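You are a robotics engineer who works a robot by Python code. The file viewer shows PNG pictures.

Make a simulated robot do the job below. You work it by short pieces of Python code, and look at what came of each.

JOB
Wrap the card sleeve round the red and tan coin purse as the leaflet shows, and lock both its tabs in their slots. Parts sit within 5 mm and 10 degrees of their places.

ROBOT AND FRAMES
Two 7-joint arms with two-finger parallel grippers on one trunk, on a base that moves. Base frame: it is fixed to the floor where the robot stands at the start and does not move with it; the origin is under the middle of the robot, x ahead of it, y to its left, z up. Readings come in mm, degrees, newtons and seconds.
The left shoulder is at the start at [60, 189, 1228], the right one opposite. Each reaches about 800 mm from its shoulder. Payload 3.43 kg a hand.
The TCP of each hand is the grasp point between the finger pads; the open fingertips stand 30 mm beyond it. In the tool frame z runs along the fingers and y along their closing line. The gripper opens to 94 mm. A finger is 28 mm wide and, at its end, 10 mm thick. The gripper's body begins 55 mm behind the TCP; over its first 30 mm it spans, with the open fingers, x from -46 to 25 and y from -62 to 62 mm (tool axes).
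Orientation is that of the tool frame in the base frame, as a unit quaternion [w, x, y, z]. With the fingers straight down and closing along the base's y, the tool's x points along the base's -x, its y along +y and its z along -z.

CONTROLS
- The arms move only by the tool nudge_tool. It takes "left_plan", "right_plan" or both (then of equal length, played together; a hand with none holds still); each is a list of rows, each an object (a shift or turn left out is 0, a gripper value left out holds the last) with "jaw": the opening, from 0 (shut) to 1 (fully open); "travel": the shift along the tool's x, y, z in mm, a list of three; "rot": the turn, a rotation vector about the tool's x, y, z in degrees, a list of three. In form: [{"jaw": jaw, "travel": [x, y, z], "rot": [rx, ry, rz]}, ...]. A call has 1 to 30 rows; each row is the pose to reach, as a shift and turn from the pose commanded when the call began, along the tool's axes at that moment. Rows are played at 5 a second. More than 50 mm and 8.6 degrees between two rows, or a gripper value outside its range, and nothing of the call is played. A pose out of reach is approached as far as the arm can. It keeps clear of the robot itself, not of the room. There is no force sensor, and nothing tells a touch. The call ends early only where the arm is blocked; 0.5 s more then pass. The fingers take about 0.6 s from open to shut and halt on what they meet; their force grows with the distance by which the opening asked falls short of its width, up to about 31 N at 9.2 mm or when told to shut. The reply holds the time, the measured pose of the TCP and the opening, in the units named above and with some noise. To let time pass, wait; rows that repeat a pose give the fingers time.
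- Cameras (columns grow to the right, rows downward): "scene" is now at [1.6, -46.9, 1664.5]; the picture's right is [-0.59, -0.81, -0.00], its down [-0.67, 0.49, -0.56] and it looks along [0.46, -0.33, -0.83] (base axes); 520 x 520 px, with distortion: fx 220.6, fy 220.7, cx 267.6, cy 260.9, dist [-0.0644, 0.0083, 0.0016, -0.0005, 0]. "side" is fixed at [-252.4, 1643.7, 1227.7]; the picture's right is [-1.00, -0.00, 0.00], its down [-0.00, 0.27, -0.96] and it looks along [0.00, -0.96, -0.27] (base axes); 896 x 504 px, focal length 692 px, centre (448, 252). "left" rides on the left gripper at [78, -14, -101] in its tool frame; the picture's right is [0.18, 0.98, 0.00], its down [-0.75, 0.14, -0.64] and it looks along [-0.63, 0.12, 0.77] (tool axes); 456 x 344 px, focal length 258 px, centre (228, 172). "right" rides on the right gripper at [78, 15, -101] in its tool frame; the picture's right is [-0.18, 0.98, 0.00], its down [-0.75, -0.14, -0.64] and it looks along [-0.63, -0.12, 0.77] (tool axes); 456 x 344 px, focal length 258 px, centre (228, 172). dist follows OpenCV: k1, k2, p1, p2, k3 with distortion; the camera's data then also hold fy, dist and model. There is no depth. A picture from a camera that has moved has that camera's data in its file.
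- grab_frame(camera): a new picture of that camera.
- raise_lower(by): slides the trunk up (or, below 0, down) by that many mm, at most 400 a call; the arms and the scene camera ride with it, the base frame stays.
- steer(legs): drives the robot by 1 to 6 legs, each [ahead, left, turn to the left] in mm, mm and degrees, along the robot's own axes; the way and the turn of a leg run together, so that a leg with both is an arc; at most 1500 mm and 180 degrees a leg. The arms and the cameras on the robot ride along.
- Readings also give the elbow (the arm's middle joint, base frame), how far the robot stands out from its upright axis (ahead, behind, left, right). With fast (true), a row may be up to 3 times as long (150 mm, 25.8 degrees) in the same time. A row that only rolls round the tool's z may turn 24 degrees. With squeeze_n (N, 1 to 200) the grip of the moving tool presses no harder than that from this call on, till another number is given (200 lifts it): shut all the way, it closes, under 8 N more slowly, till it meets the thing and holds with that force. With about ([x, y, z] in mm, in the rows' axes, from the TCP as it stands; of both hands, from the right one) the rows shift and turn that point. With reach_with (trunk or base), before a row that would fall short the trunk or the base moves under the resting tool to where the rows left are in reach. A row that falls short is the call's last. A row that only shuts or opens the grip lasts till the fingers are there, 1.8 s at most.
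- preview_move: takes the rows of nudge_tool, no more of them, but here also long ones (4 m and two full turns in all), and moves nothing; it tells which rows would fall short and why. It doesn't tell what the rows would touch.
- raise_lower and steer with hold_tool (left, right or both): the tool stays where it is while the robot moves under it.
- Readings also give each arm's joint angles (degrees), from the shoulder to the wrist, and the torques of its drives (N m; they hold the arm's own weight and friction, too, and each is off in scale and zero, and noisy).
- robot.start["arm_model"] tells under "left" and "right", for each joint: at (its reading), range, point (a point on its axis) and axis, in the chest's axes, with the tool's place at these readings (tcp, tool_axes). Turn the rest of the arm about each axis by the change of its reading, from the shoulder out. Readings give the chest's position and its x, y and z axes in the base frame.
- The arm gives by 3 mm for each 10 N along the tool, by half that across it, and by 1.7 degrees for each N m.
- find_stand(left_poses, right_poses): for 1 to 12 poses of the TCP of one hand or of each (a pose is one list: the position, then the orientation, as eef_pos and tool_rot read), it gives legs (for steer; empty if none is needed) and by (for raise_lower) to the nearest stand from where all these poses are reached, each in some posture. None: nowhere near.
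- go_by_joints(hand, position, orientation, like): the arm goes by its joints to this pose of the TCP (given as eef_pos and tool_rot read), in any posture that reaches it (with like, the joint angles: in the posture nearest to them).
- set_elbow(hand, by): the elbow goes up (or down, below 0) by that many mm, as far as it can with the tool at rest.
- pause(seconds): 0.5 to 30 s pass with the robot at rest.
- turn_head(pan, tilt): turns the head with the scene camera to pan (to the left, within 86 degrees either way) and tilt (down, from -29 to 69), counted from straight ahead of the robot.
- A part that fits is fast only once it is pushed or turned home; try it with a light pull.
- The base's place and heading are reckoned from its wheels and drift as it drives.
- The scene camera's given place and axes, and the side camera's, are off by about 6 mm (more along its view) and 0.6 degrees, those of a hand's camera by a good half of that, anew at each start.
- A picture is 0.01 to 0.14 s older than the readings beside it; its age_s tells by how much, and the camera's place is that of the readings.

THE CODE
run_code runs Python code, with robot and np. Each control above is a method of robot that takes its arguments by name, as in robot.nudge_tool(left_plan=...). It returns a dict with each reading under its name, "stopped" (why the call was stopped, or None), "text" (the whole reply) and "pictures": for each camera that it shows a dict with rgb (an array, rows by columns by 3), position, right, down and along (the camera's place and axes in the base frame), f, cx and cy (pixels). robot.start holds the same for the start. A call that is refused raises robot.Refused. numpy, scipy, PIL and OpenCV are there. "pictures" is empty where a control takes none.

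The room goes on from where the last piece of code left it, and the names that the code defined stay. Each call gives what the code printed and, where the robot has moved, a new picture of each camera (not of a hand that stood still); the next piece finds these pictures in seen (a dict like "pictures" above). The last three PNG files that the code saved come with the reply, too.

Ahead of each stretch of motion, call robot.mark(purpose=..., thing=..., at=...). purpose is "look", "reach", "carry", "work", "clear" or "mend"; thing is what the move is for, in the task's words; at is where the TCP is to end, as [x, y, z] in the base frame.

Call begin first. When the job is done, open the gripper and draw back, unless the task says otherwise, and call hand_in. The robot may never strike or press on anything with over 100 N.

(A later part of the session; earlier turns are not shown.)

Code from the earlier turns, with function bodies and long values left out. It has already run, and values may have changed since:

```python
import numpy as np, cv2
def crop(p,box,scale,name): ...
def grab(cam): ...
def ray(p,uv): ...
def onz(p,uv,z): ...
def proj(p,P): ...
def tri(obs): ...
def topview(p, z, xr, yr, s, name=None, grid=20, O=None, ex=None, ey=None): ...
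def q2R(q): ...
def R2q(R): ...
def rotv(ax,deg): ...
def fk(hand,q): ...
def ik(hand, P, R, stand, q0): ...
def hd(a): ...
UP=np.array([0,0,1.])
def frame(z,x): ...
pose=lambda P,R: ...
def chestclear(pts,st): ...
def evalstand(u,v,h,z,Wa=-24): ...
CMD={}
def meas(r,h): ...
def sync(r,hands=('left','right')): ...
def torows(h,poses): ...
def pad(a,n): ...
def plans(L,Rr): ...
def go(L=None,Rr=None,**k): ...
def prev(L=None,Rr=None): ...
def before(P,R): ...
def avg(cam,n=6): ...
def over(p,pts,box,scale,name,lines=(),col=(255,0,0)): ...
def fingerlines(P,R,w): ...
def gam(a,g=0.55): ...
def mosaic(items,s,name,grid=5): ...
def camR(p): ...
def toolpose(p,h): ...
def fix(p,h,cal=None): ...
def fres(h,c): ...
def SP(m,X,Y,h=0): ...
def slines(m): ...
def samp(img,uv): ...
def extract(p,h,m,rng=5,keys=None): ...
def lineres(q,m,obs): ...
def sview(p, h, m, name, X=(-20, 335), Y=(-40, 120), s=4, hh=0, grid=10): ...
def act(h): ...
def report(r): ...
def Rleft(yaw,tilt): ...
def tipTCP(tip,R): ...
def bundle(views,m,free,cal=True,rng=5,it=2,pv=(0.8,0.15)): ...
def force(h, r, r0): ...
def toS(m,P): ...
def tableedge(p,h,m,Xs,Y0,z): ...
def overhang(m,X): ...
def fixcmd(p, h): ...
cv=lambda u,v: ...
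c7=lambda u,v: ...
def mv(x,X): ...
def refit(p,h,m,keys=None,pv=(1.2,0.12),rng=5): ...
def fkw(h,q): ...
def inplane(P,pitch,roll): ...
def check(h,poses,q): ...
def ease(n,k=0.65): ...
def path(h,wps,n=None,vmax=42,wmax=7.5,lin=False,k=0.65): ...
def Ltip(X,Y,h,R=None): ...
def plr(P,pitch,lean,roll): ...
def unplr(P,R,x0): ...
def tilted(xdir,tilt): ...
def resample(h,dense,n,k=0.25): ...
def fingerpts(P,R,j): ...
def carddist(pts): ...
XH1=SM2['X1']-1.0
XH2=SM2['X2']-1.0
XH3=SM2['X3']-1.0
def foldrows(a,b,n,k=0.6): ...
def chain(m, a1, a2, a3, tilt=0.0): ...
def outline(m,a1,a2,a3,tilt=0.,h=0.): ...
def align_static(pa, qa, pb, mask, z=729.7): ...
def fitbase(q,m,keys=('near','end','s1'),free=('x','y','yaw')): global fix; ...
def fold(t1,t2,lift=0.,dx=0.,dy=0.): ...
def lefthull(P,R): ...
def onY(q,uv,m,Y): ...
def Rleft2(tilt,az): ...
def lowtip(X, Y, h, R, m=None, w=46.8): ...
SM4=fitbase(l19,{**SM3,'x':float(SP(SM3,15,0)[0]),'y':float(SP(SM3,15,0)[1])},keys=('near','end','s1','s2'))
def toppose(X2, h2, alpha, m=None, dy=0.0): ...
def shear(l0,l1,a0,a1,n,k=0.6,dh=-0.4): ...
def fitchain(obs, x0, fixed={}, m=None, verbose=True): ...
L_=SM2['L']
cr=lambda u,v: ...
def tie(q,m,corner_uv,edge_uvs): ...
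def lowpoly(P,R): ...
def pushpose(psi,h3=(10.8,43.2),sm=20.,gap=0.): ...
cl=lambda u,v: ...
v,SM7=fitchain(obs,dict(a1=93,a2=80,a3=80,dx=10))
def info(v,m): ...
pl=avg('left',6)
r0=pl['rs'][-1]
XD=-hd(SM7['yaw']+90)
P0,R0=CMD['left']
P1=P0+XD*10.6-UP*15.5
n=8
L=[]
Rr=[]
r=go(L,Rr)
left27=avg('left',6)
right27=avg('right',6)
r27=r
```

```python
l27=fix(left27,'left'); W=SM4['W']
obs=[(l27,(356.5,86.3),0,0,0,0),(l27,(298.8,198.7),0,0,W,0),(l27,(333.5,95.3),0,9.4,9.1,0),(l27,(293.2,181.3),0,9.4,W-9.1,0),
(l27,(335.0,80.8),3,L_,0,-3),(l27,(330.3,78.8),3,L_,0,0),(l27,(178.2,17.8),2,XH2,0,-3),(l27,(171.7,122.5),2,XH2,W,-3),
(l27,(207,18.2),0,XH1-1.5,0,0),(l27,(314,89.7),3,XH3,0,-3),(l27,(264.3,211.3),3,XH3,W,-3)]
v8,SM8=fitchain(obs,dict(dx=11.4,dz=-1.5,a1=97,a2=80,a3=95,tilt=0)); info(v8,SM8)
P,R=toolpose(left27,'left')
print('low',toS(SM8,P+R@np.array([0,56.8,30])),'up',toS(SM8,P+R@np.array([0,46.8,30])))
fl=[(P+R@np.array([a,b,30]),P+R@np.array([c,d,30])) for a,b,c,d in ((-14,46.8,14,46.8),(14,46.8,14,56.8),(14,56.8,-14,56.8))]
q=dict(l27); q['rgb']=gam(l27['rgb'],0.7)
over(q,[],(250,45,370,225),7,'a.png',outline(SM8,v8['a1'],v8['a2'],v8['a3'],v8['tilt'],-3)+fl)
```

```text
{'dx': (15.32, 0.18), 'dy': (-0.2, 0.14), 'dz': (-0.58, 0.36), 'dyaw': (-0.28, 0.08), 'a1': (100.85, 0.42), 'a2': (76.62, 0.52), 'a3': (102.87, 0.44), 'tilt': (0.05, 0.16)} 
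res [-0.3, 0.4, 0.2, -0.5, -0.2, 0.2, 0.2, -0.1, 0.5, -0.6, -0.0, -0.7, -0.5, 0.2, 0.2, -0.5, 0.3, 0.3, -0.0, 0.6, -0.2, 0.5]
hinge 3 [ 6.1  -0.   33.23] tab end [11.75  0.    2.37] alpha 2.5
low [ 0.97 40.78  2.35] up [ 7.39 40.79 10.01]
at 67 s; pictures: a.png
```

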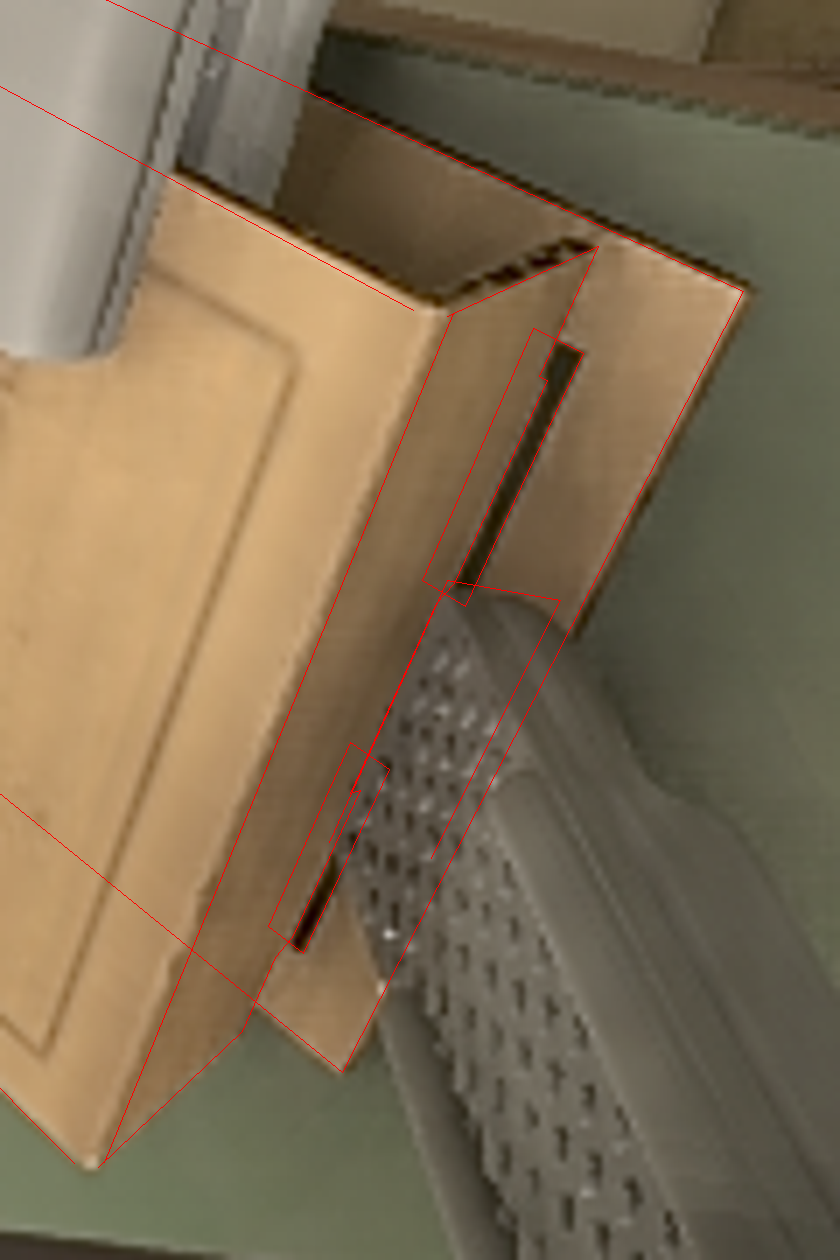

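```python
P0,R0=CMD['left']; P1=P0+XD*0.4-UP*3.0
sl=[0.4,0.85,1,1,1,1,1]; sr=[0,0.05,0.2,0.45,0.7,0.9,1.0]
L=[(P0+(P1-P0)*s,R0,1.0) for s in sl]
Rr=[toppose(143.0+2.0*s**1.3,27.1+0.1*s,2.7+(0.3-2.7)*s)+(0.0,) for s in sr]
robot.mark(purpose='work',thing='card sleeve: both tabs into their slots',at=[float(x) for x in Rr[-1][0]])
r28=go(L,Rr)
print('F left',force('left',r28,r27),'F right',force('right',r28,r27))
left28=avg('left',6); right28=avg('right',6)
crop(gam(left28['rgb'],0.7),(250,45,370,225),7,'b.png')
crop(right28,(170,0,400,210),5,'a.png')
mosaic([(gam(left28['rgb'],0.7),(300,65,365,135))],14,'c.png')
```

```text
t 69.0 stopped None chest [20.9, -129.1, 1107.9]
  left [ 415.43 -400.17  795.26] err [ 0.93 -0.45  2.25] rot err [-0.04, 0.36, 0.14] w 93.4 
     q [-19.0, 54.9, 40.2, 57.4, 80.7, 48.9, -53.2] tau [0.97, -12.41, -6.84, -3.0, 0.81, -0.19, -0.09]
  right [ 351.26 -398.7   761.  ] err [1.3  3.15 0.65] rot err [0.2, -0.5, -0.01] w 1.7 
     q [-26.3, 68.2, 70.5, 63.3, 32.5, -109.1, -77.8] tau [-0.02, -8.89, -1.17, 0.88, 0.22, -0.49, 0.07]
F left [-2.63  0.24  6.63] F right [0.67 3.26 0.51]
at 69 s; pictures: scene, side, b.png, a.png, c.png
```

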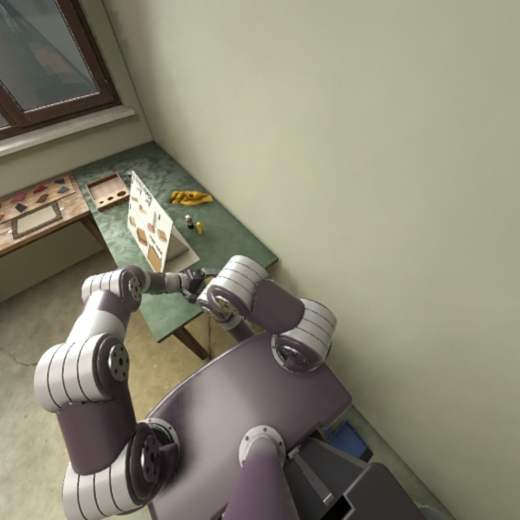

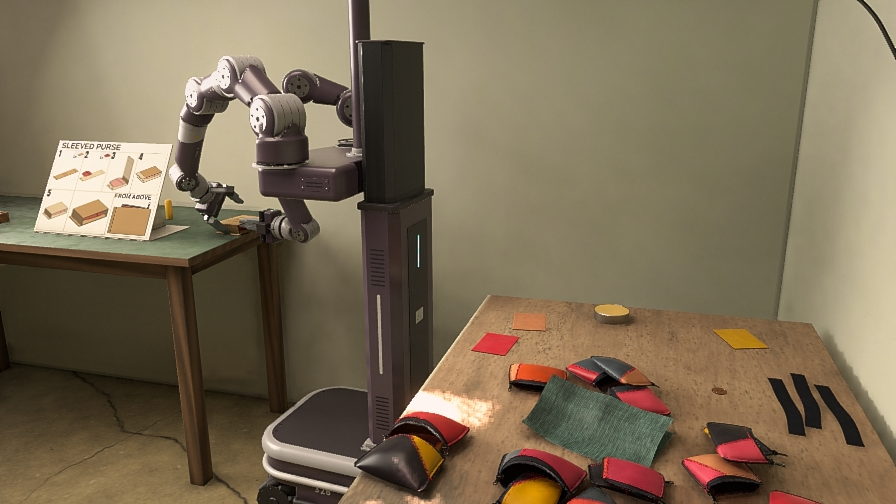

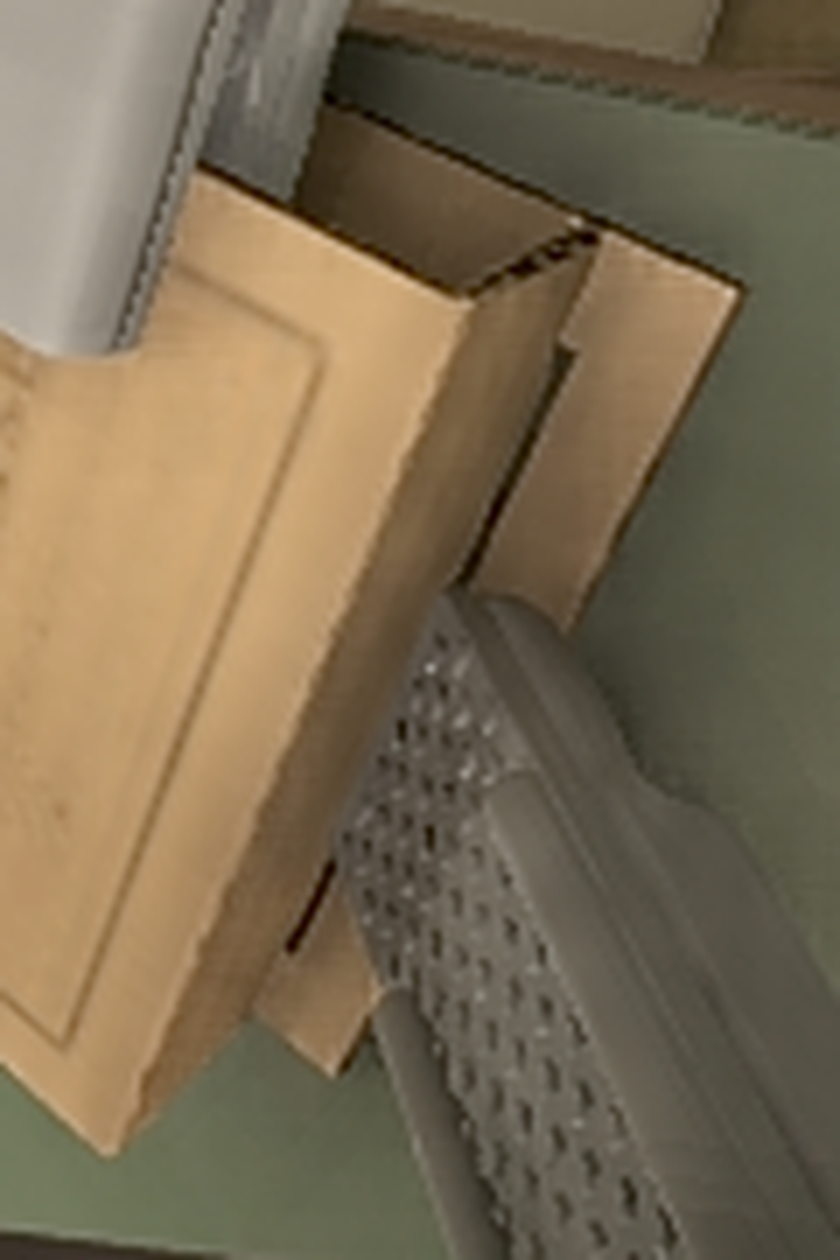

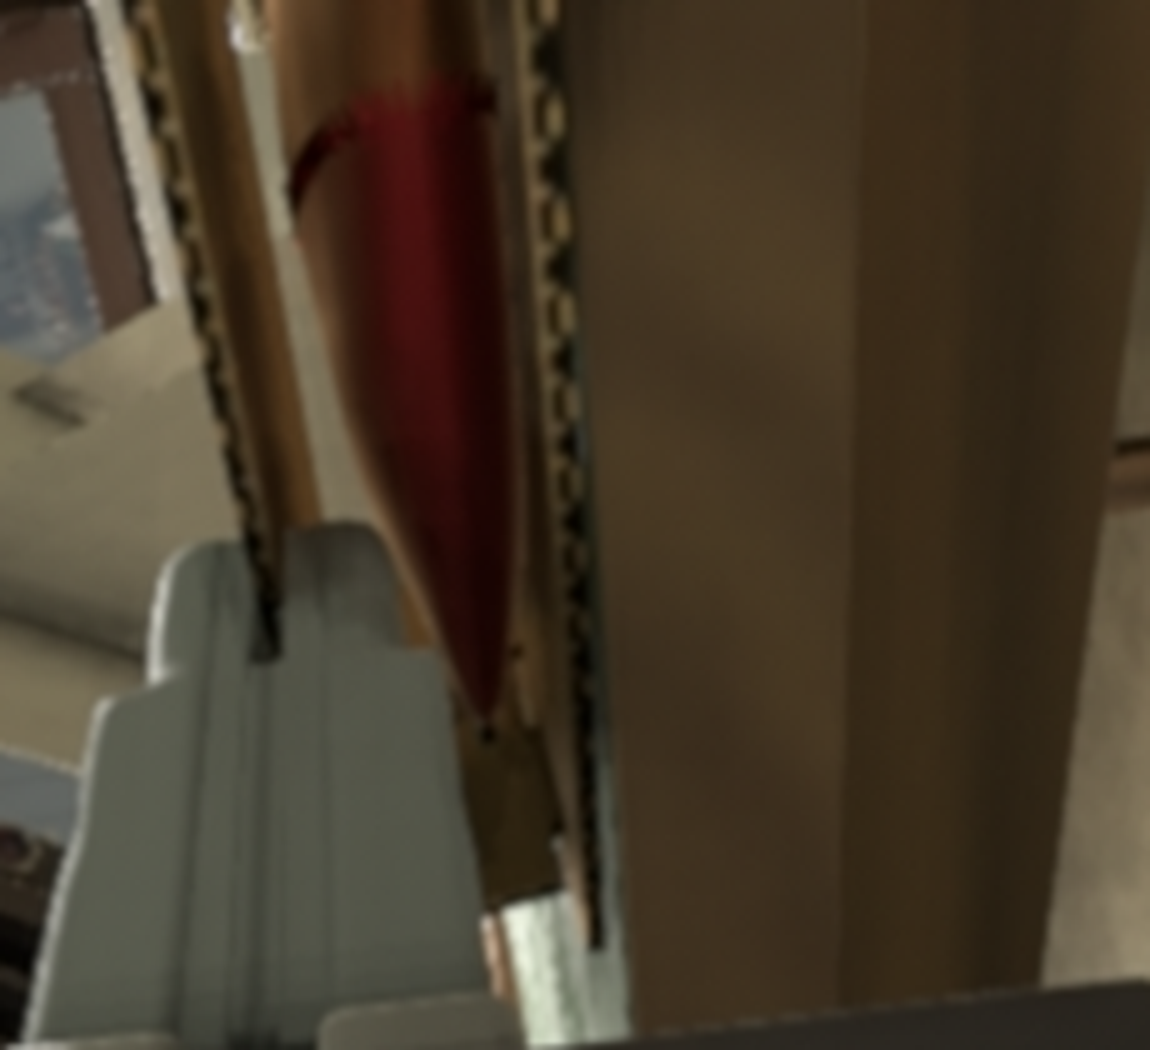

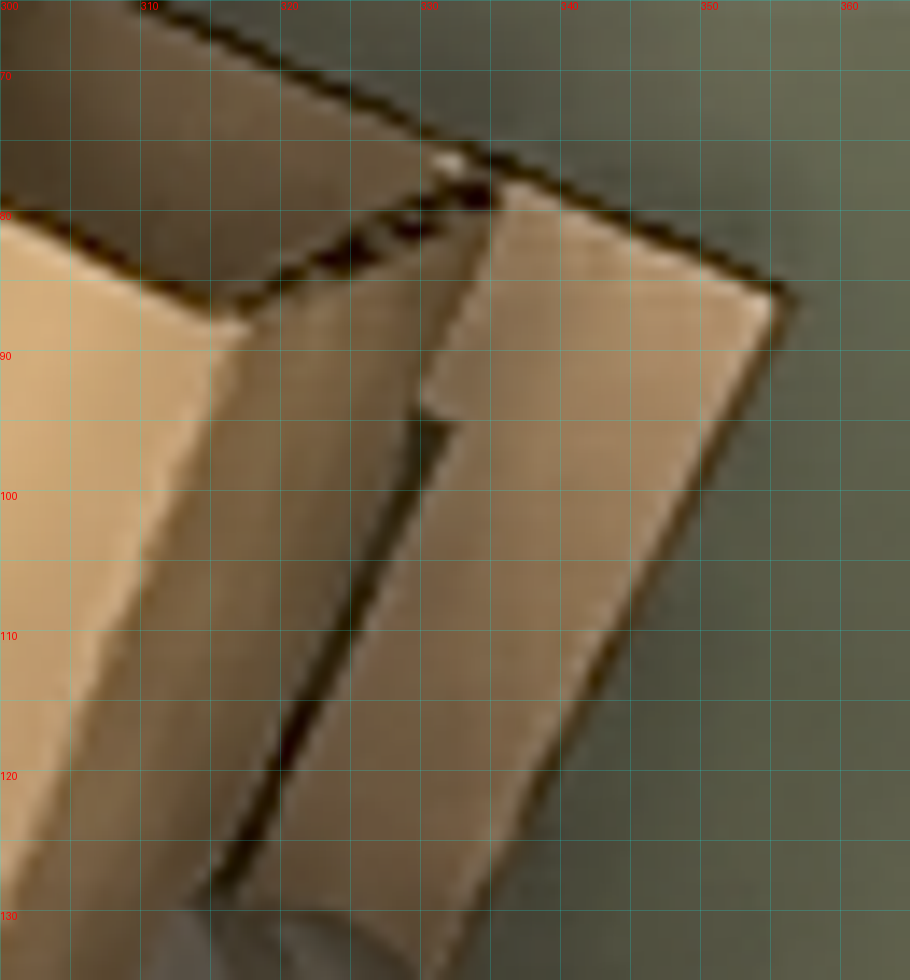

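```python
mosaic([(gam(left28['rgb'],0.7),(165,8,235,48)),(gam(left28['rgb'],0.7),(165,105,195,140))],10,'a.png')
mosaic([(gam(left28['rgb'],0.7),(250,160,315,220))],14,'b.png')
mosaic([(gam(right27['rgb'],0.6),(255,115,310,200)),(gam(right28['rgb'],0.6),(255,115,310,200))],12,'c.png')
```

```text
at 69 s; pictures: a.png, b.png, c.png
```

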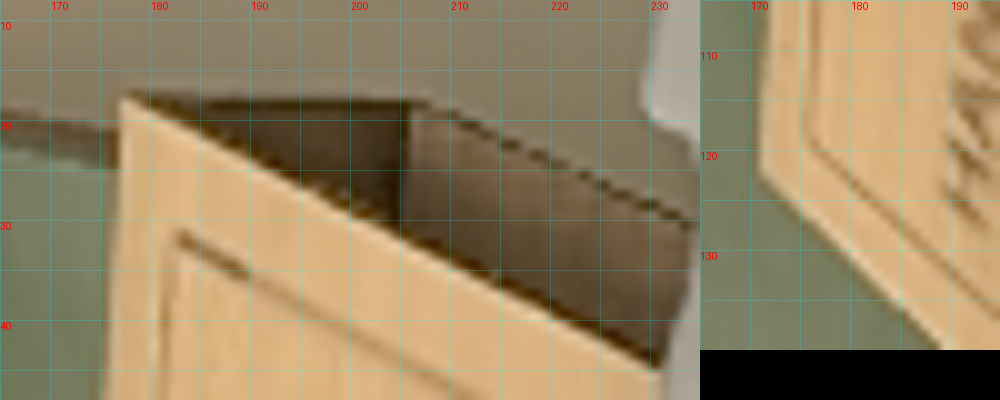

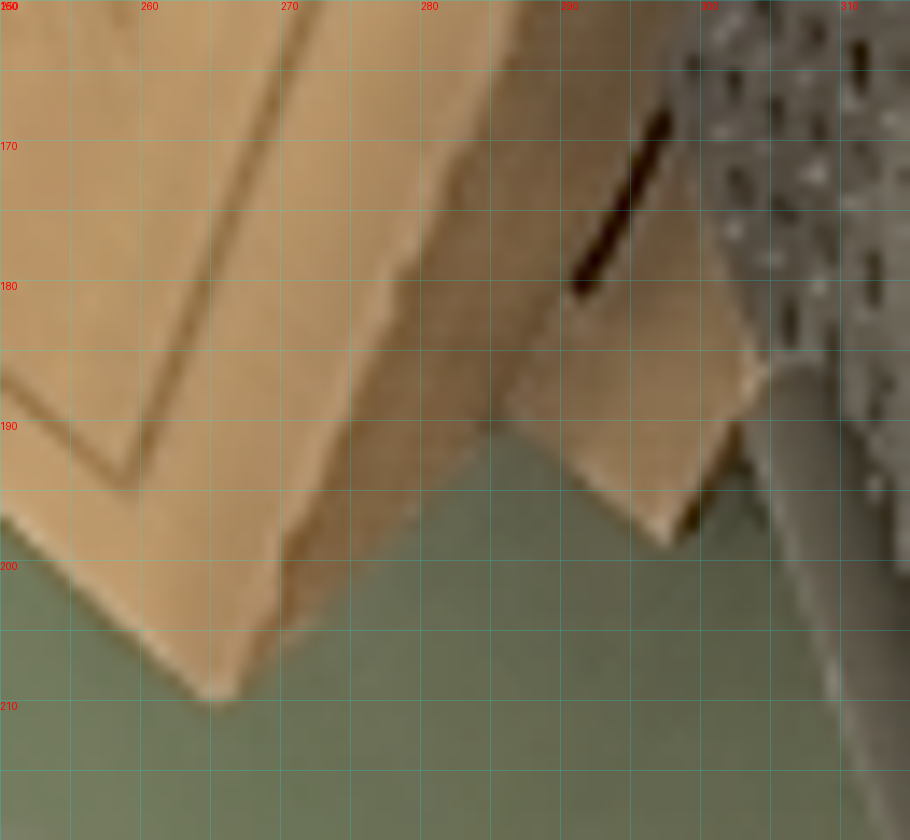

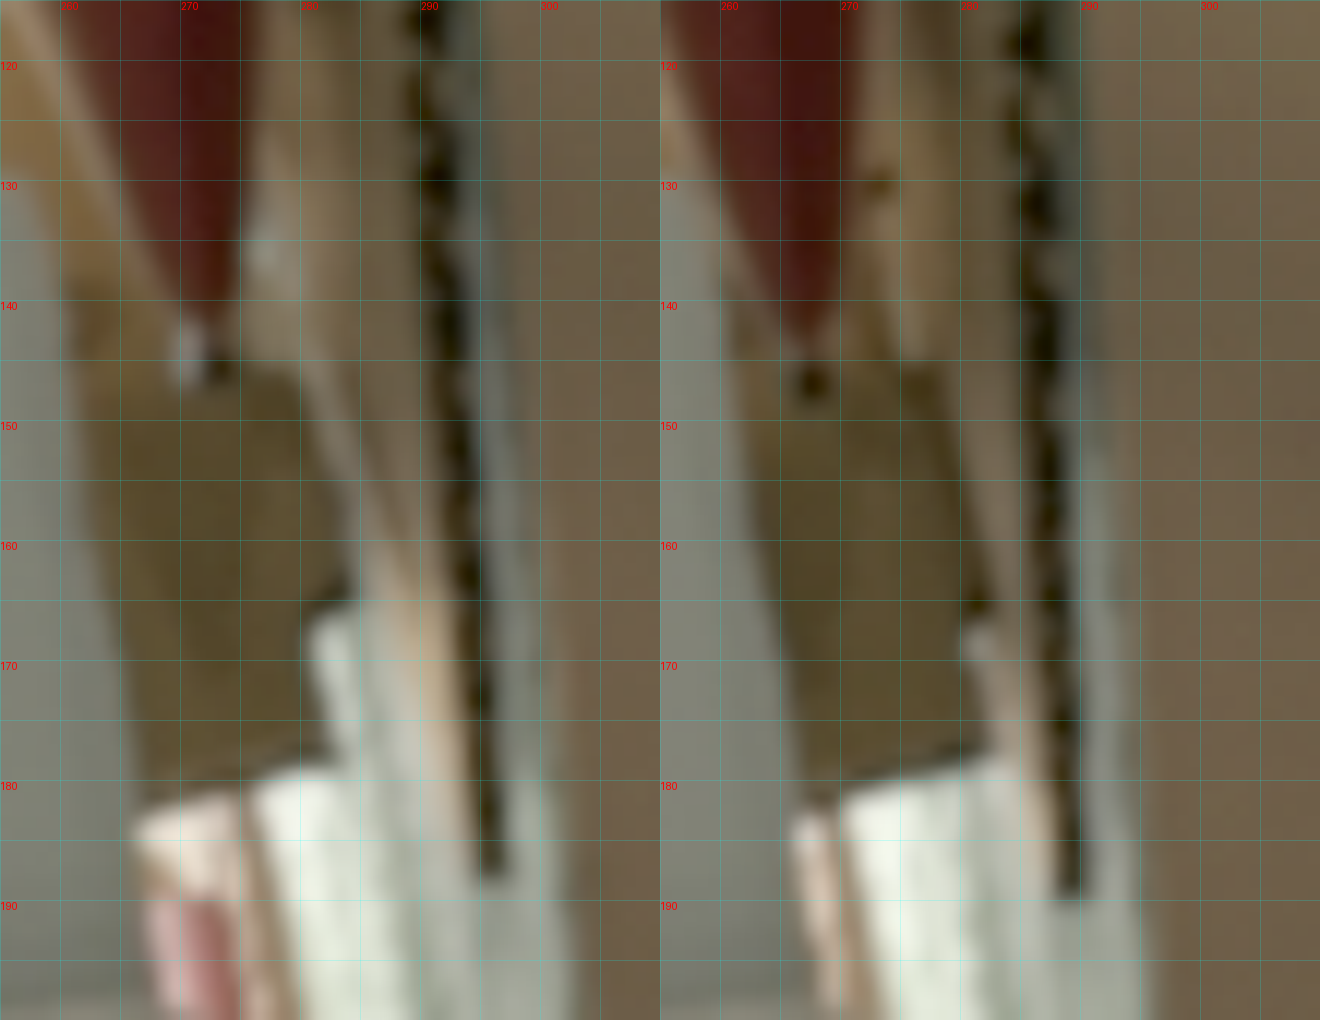

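```python
l28=fix(left28,'left')
obs=[(l28,(355.6,86.3),0,0,0,0),(l28,(297.9,199.3),0,0,W,0),(l28,(332.6,95.3),0,9.4,9.1,0),(l28,(292.2,181.6),0,9.4,W-9.1,0),
(l28,(336.0,79.6),3,L_,0,-3),(l28,(331.3,77.6),3,L_,0,0),(l28,(177.2,17.3),2,XH2,0,-3),(l28,(170.8,122.3),2,XH2,W,-3),
(l28,(206,18.2),0,XH1-1.5,0,0),(l28,(318,88.5),3,XH3,0,-3),(l28,(267,209.8),3,XH3,W,-3),(l28,(285.3,190.6),3,L_,W,-3)]
v9,SM9=fitchain(obs,dict(dx=15,dz=-1.5,a1=100,a2=80,a3=100,tilt=0)); info(v9,SM9)
P,R=toolpose(left28,'left')
print('low',toS(SM9,P+R@np.array([0,56.8,30])),'up',toS(SM9,P+R@np.array([0,46.8,30])))
q=dict(l28); q['rgb']=gam(l28['rgb'],0.7)
over(q,[],(250,45,370,225),7,'a.png',outline(SM9,v9['a1'],v9['a2'],v9['a3'],v9['tilt'],-3))
```

```text
{'dx': (15.05, 0.18), 'dy': (-0.06, 0.14), 'dz': (-1.49, 0.35), 'dyaw': (-0.34, 0.08), 'a1': (101.17, 0.4), 'a2': (78.0, 0.49), 'a3': (103.53, 0.41), 'tilt': (0.15, 0.16)} 
res [-0.2, 0.3, -0.0, -0.6, -0.1, 0.2, 0.1, 0.1, 0.5, -0.7, -0.0, -0.7, -0.4, 0.3, 0.1, -0.3, 0.4, 0.1, -0.2, 0.7, -0.3, 0.5, 0.2, -0.2]
hinge 3 [ 5.78  0.   29.61] tab end [12.75 -0.   -0.97] alpha 0.7
low [ 0.93 40.9   1.21] up [ 7.33 40.95  8.89]
at 69 s; pictures: a.png
```

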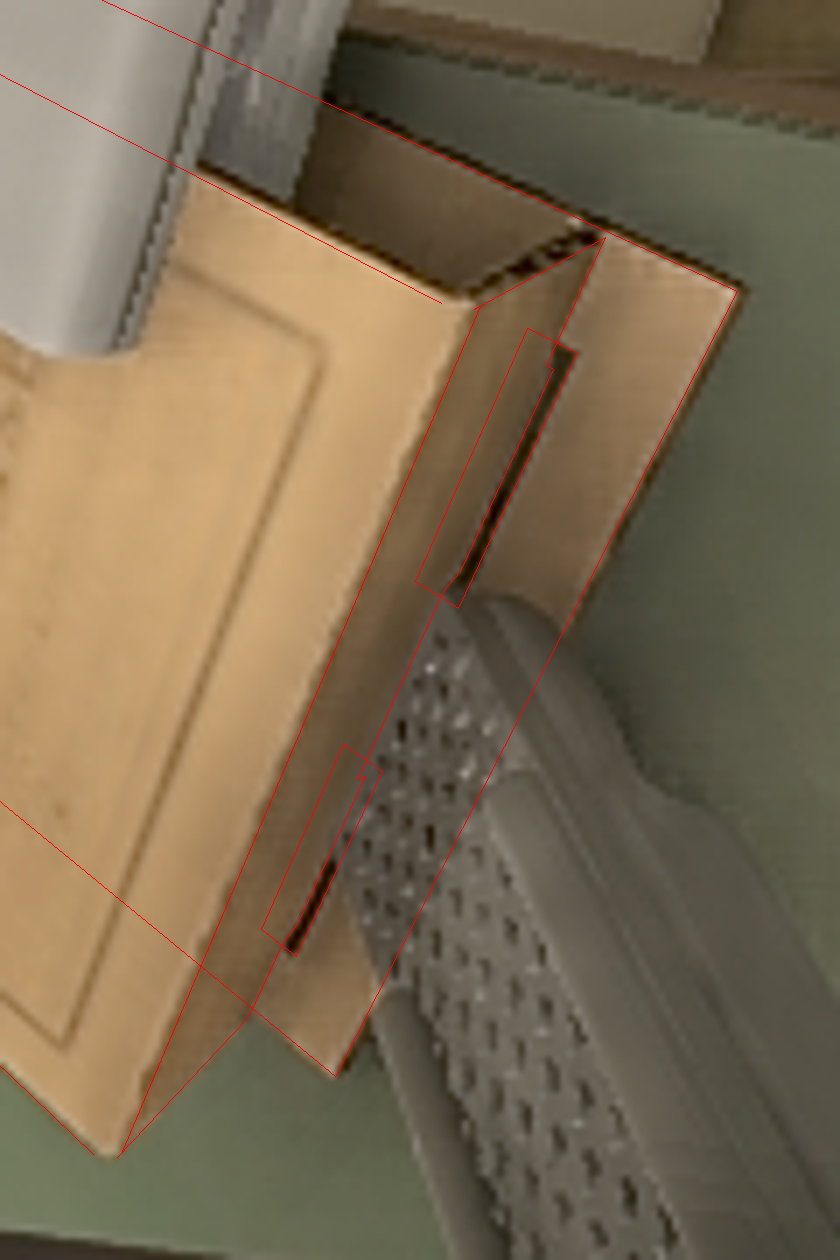

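```python
n=8; Rr=[]
for s in ease(n,0.6):
    Rr.append(toppose(145.0+9.0*s,27.2+0.5*min(1,s*1.5),0.3-1.0*min(1,s*1.6))+(0.0,))
robot.mark(purpose='work',thing='card sleeve: square the walls and press both tabs into their slots',at=[float(x) for x in Rr[-1][0]])
r29=go(None,Rr)
print('F left',force('left',r29,r27),'F right',force('right',r29,r27))
left29=avg('left',6); right29=avg('right',6)
mosaic([(gam(left29['rgb'],0.7),(160,5,230,45)),(gam(left29['rgb'],0.7),(160,100,190,135))],10,'a.png')
mosaic([(gam(left29['rgb'],0.7),(295,65,360,135)),(gam(left29['rgb'],0.7),(245,155,310,215))],10,'b.png')
mosaic([(gam(right28['rgb'],0.6),(255,115,310,200)),(gam(right29['rgb'],0.6),(255,115,310,200))],12,'c.png')
```

```text
t 70.9 stopped None chest [21.5, -129.3, 1107.9]
  left [ 415.04 -399.81  793.86] err [ 0.54 -0.1   0.85] rot err [-0.2, 0.32, 0.23] w 94.2 
     q [-19.0, 55.0, 40.4, 57.2, 81.1, 48.8, -53.9] tau [0.64, -14.37, -7.48, -2.32, 0.76, 0.61, 0.11]
  right [ 346.93 -407.27  760.01] err [0.81 2.73 0.67] rot err [0.29, -0.56, 0.46] w 1.7 
     q [-23.0, 68.7, 70.7, 63.5, 28.9, -110.7, -79.4] tau [0.32, -7.22, 0.18, 1.91, 0.7, 0.27, -0.11]
F left [ 0.31 -3.54 -0.23] F right [3.03 4.14 3.37]
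at 71 s; pictures: scene, right, side, a.png, b.png, c.png
```

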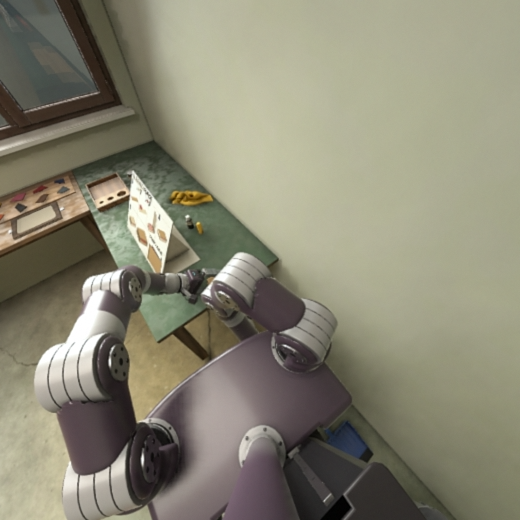

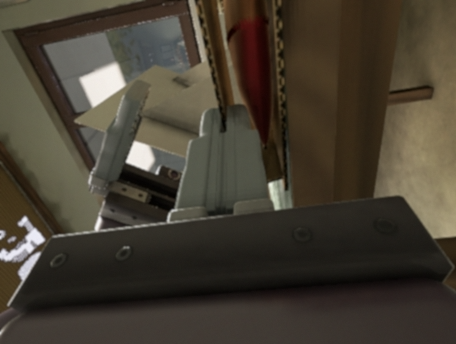

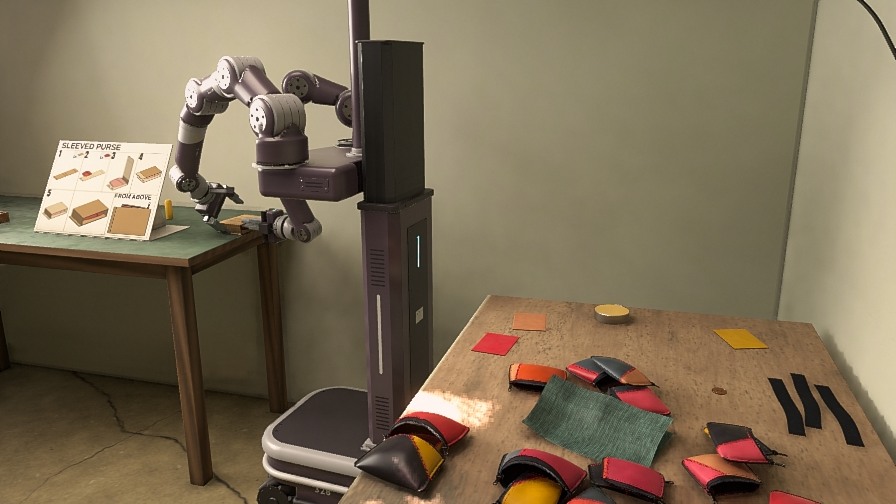

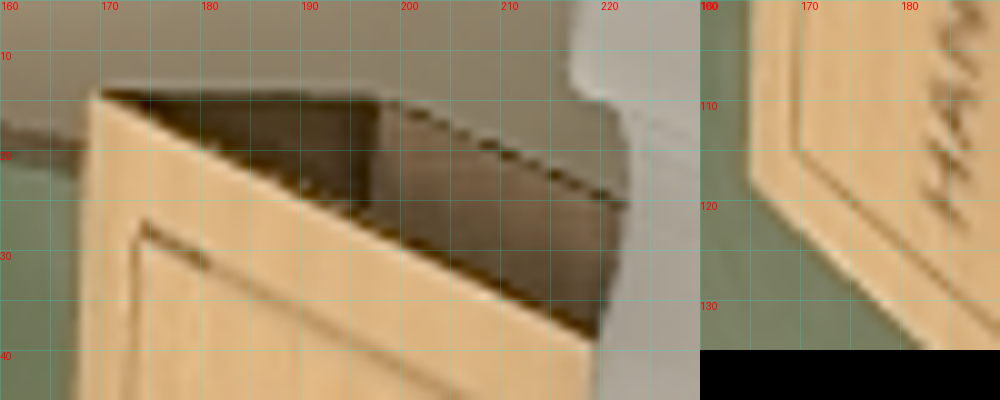

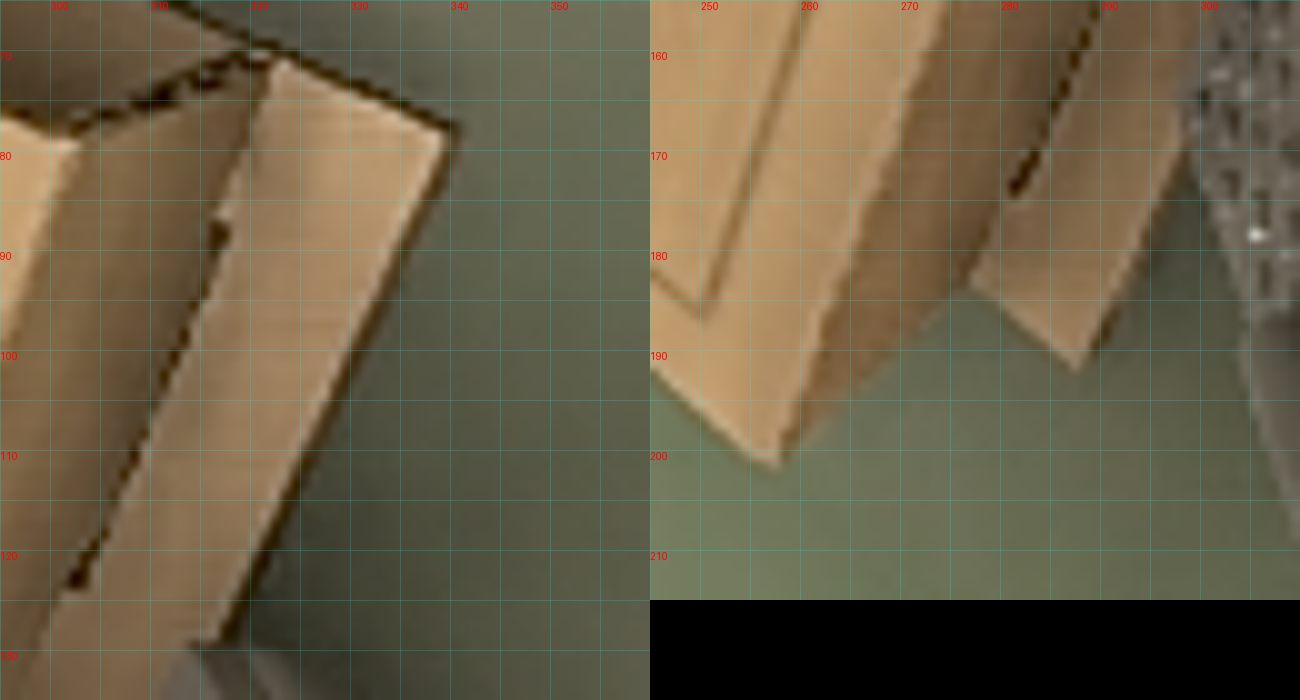

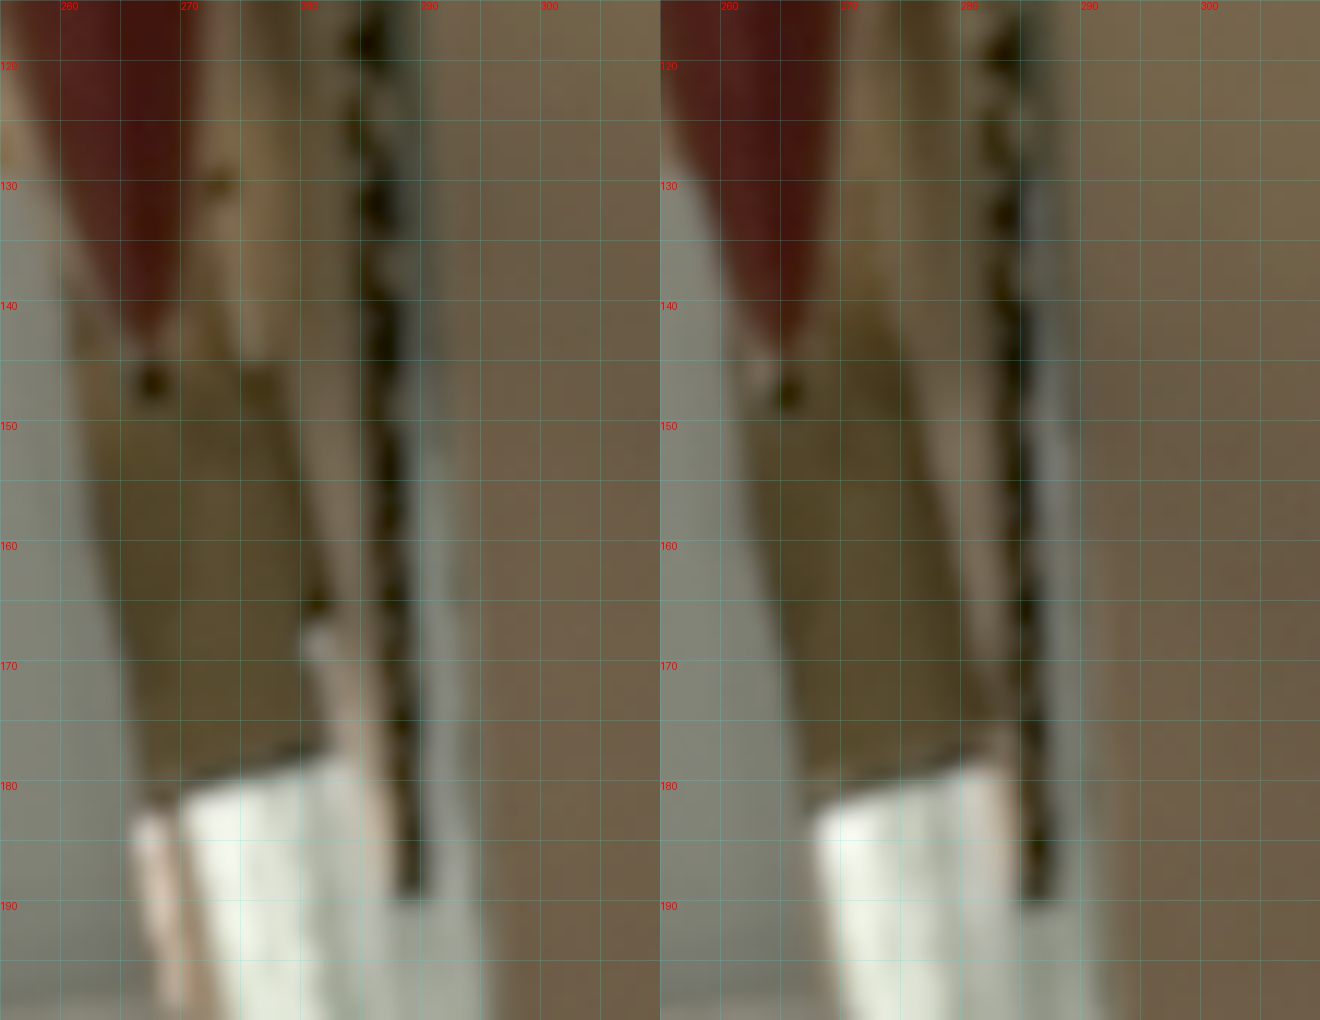

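```python
l29=fix(left29,'left')
obs=[(l29,(340.0,78.5),0,0,0,0),(l29,(287.7,192.2),0,0,W,0),(l29,(318.2,87.6),0,9.4,9.1,0),(l29,(282.2,175.2),0,9.4,W-9.1,0),(l29,(303.2,124.6),0,9.4,32.9,0),
(l29,(322.3,72.0),3,L_,0,-3),(l29,(317.7,70.2),3,L_,0,0),(l29,(169.2,14.0),2,XH2,0,-3),(l29,(164.8,118.3),2,XH2,W,-3),
(l29,(198.3,15.0),0,XH1-1.5,0,0),(l29,(303.2,79.6),3,XH3,0,-3),(l29,(258.2,201.7),3,XH3,W,-3),(l29,(276.6,183.6),3,L_,W,-3)]
v10,SM10=fitchain(obs,dict(dx=24,dz=-1.5,a1=100,a2=80,a3=100,tilt=0)); info(v10,SM10)
P,R=toolpose(left29,'left')
print('low',toS(SM10,P+R@np.array([0,56.8,30])),'up',toS(SM10,P+R@np.array([0,46.8,30])))
q=dict(l29); q['rgb']=gam(l29['rgb'],0.7)
over(q,[],(150,0,370,225),5,'a.png',outline(SM10,v10['a1'],v10['a2'],v10['a3'],v10['tilt'],-3))
crop(gam(left29['rgb'],0.7),(150,0,370,225),5,'b.png')
crop(gam(right29['rgb'],0.7),(170,0,400,210),5,'c.png')
```

```text
{'dx': (23.81, 0.19), 'dy': (-1.42, 0.14), 'dz': (-0.63, 0.34), 'dyaw': (0.09, 0.08), 'a1': (102.01, 0.41), 'a2': (77.74, 0.5), 'a3': (103.91, 0.42), 'tilt': (-0.06, 0.16)} 
res [-0.4, 0.2, 0.2, -0.4, 0.1, 0.5, 0.1, -0.2, -0.0, 0.1, 0.4, -0.7, 0.0, -0.8, -0.4, 0.2, 0.3, -0.2, 0.1, -0.0, -0.2, 0.8, -0.3, 0.6, 0.3, -0.3]
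hinge 3 [ 5.46 -0.   28.28] tab end [12.83 -0.   -2.21] alpha 0.3
low [-7.53 41.85 -1.08] up [-1.15 41.85  6.62]
at 71 s; pictures: a.png, b.png, c.png
```

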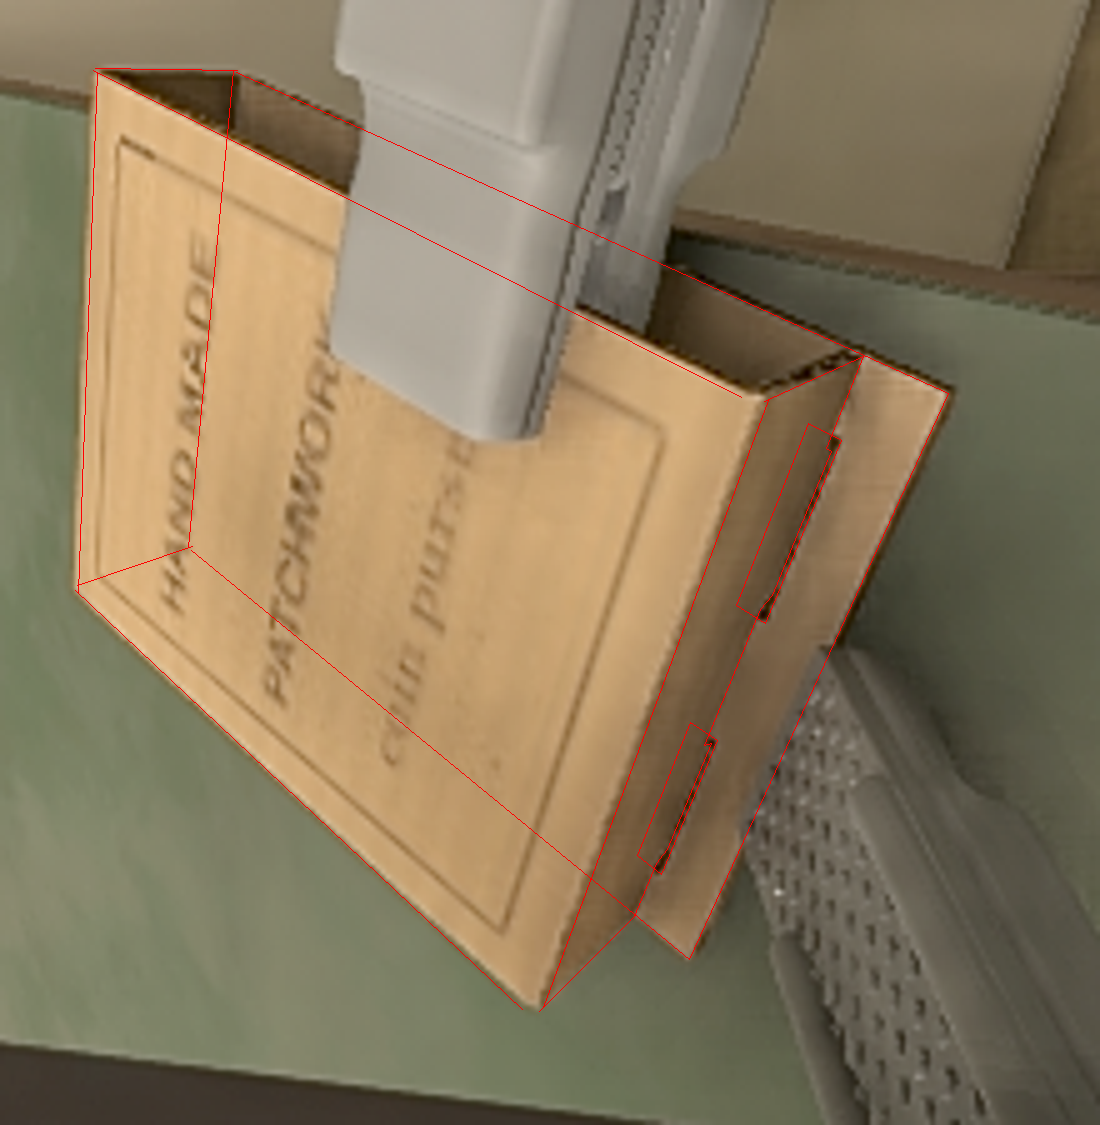

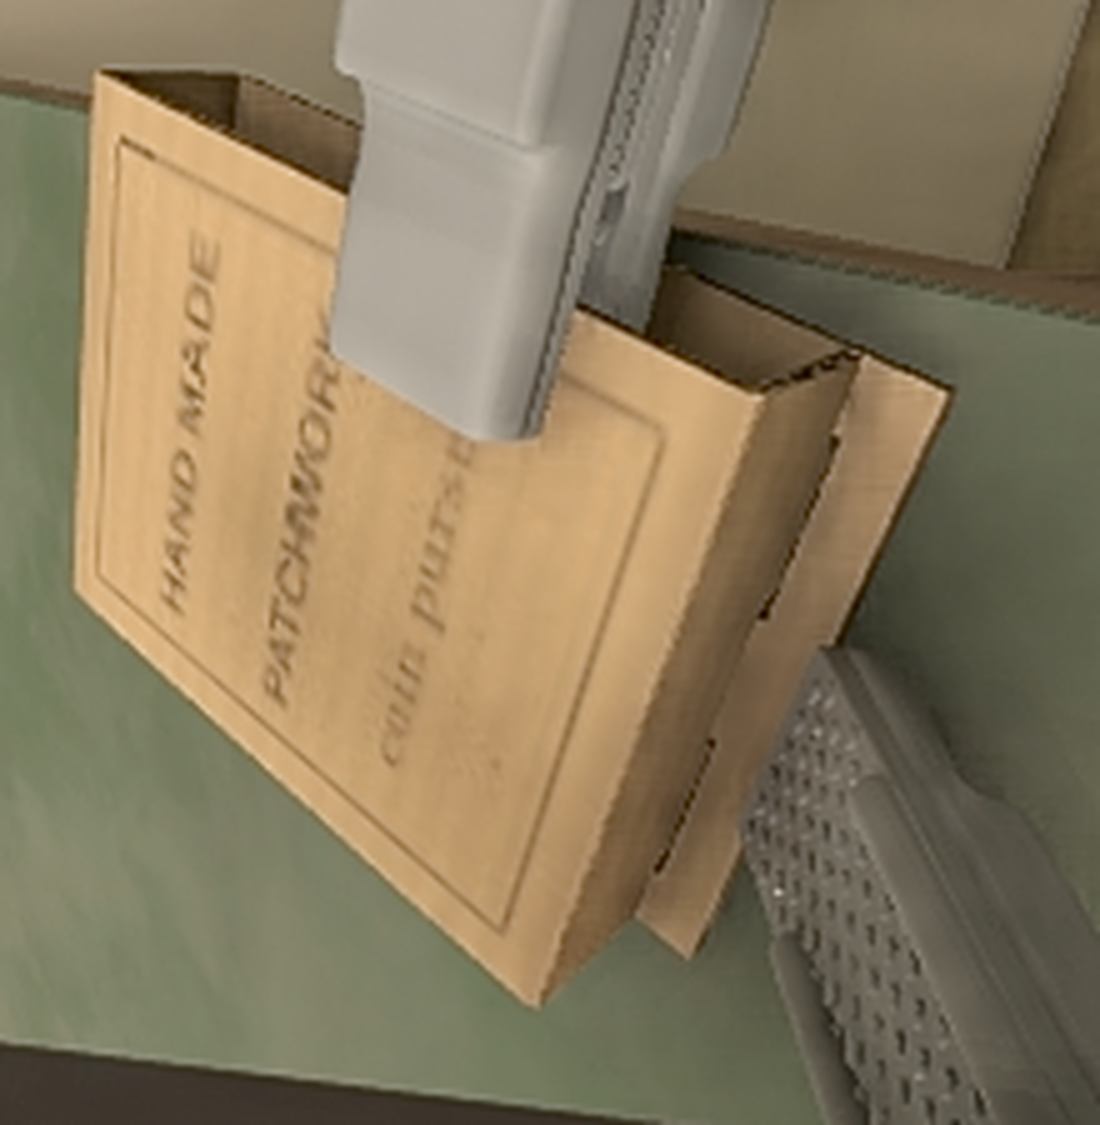

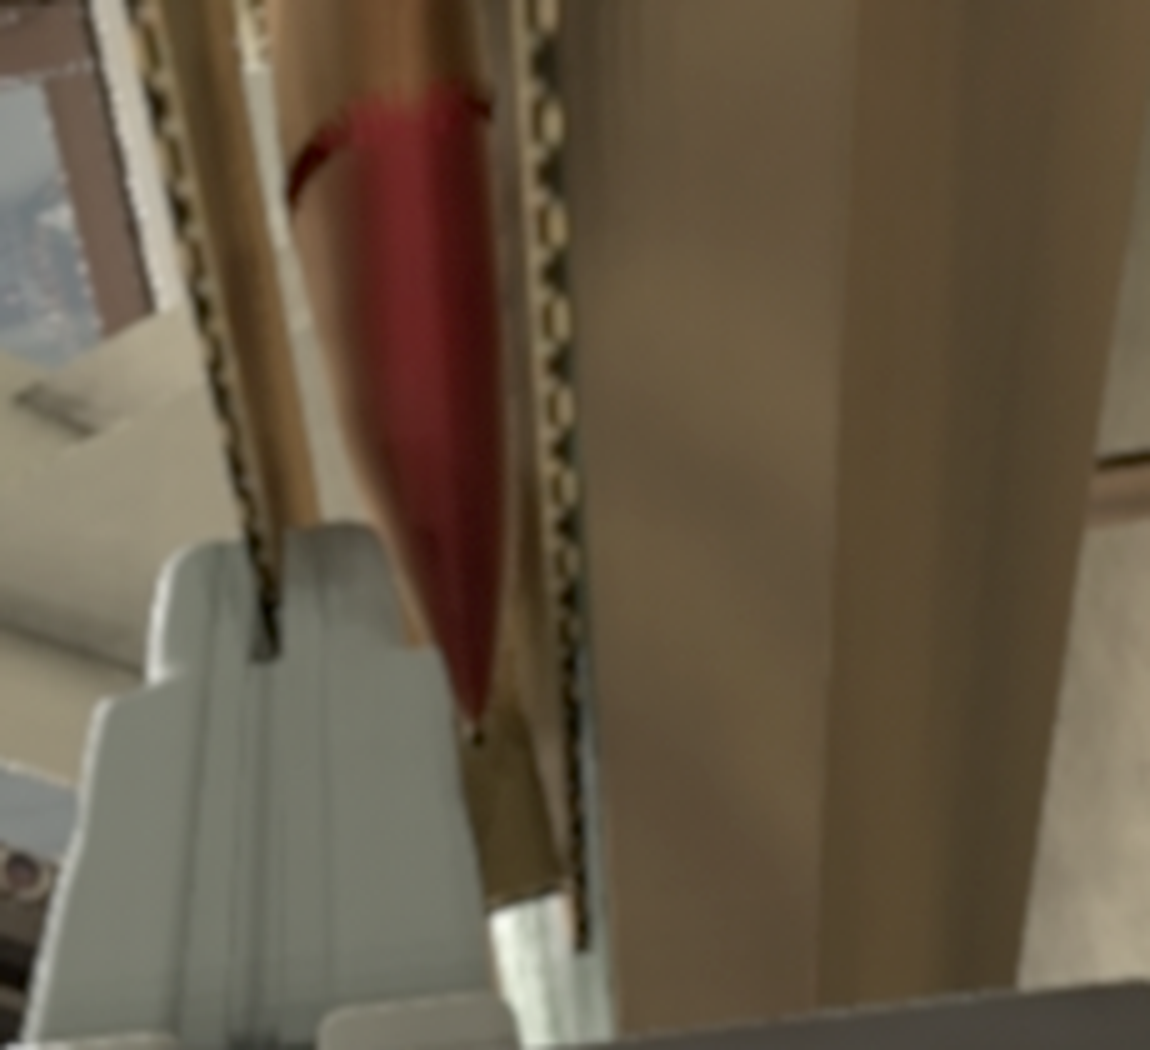

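```python
P0,R0=CMD['left']
off=[(0.5,2.5),(3.0,4.3),(6.3,4.3),(8.1,2.8),(8.5,0.5),(8.8,-1.3)]+[(8.8,-1.3)]*6
L=[(P0+XD*a+UP*b,R0,1.0) for a,b in off]
sr=[0]*6+list(ease(6,0.6))
Rr=[toppose(154.0+7.0*s,27.7+0.2*s,-0.7+0.4*s)+(0.0,) for s in sr]
robot.mark(purpose='mend',thing='card sleeve: hold the lip and square the leaning walls',at=[float(x) for x in Rr[-1][0]])
r30=go(L,Rr)
print('F left',force('left',r30,r29),'F right',force('right',r30,r29))
left30=avg('left',6); right30=avg('right',6)
def show(l):
    g=gam(l['rgb'],0.7)
    mosaic([(g,(160,5,230,45)),(g,(160,100,190,135))],10,'a.png')
    mosaic([(g,(300,65,365,135)),(g,(245,160,310,220))],10,'b.png')
show(left30)
mosaic([(gam(right29['rgb'],0.6),(255,115,310,200)),(gam(right30['rgb'],0.6),(255,115,310,200))],12,'c.png')
```

```text
t 73.5 stopped None chest [22.3, -127.5, 1109.6]
  left [ 411.93 -409.24  794.61] err [ 1.14 -1.54  2.91] rot err [-0.49, 0.51, 0.32] w 92.7 
     q [-20.2, 56.0, 39.9, 56.2, 81.8, 48.6, -53.0] tau [2.84, -11.1, -5.46, -1.97, 0.11, -0.89, -0.12]
  right [ 345.45 -410.32  760.83] err [2.31 6.   0.68] rot err [0.17, -0.39, 1.02] w 1.7 
     q [-20.6, 68.2, 73.3, 60.7, 25.6, -110.5, -80.6] tau [2.79, -8.1, 0.9, 2.54, 1.85, -0.43, -0.11]
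F left [-4.29 -1.01  8.21] F right [ 4.05  5.83 -5.76]
at 74 s; pictures: scene, right, left, side, a.png, b.png, c.png
```

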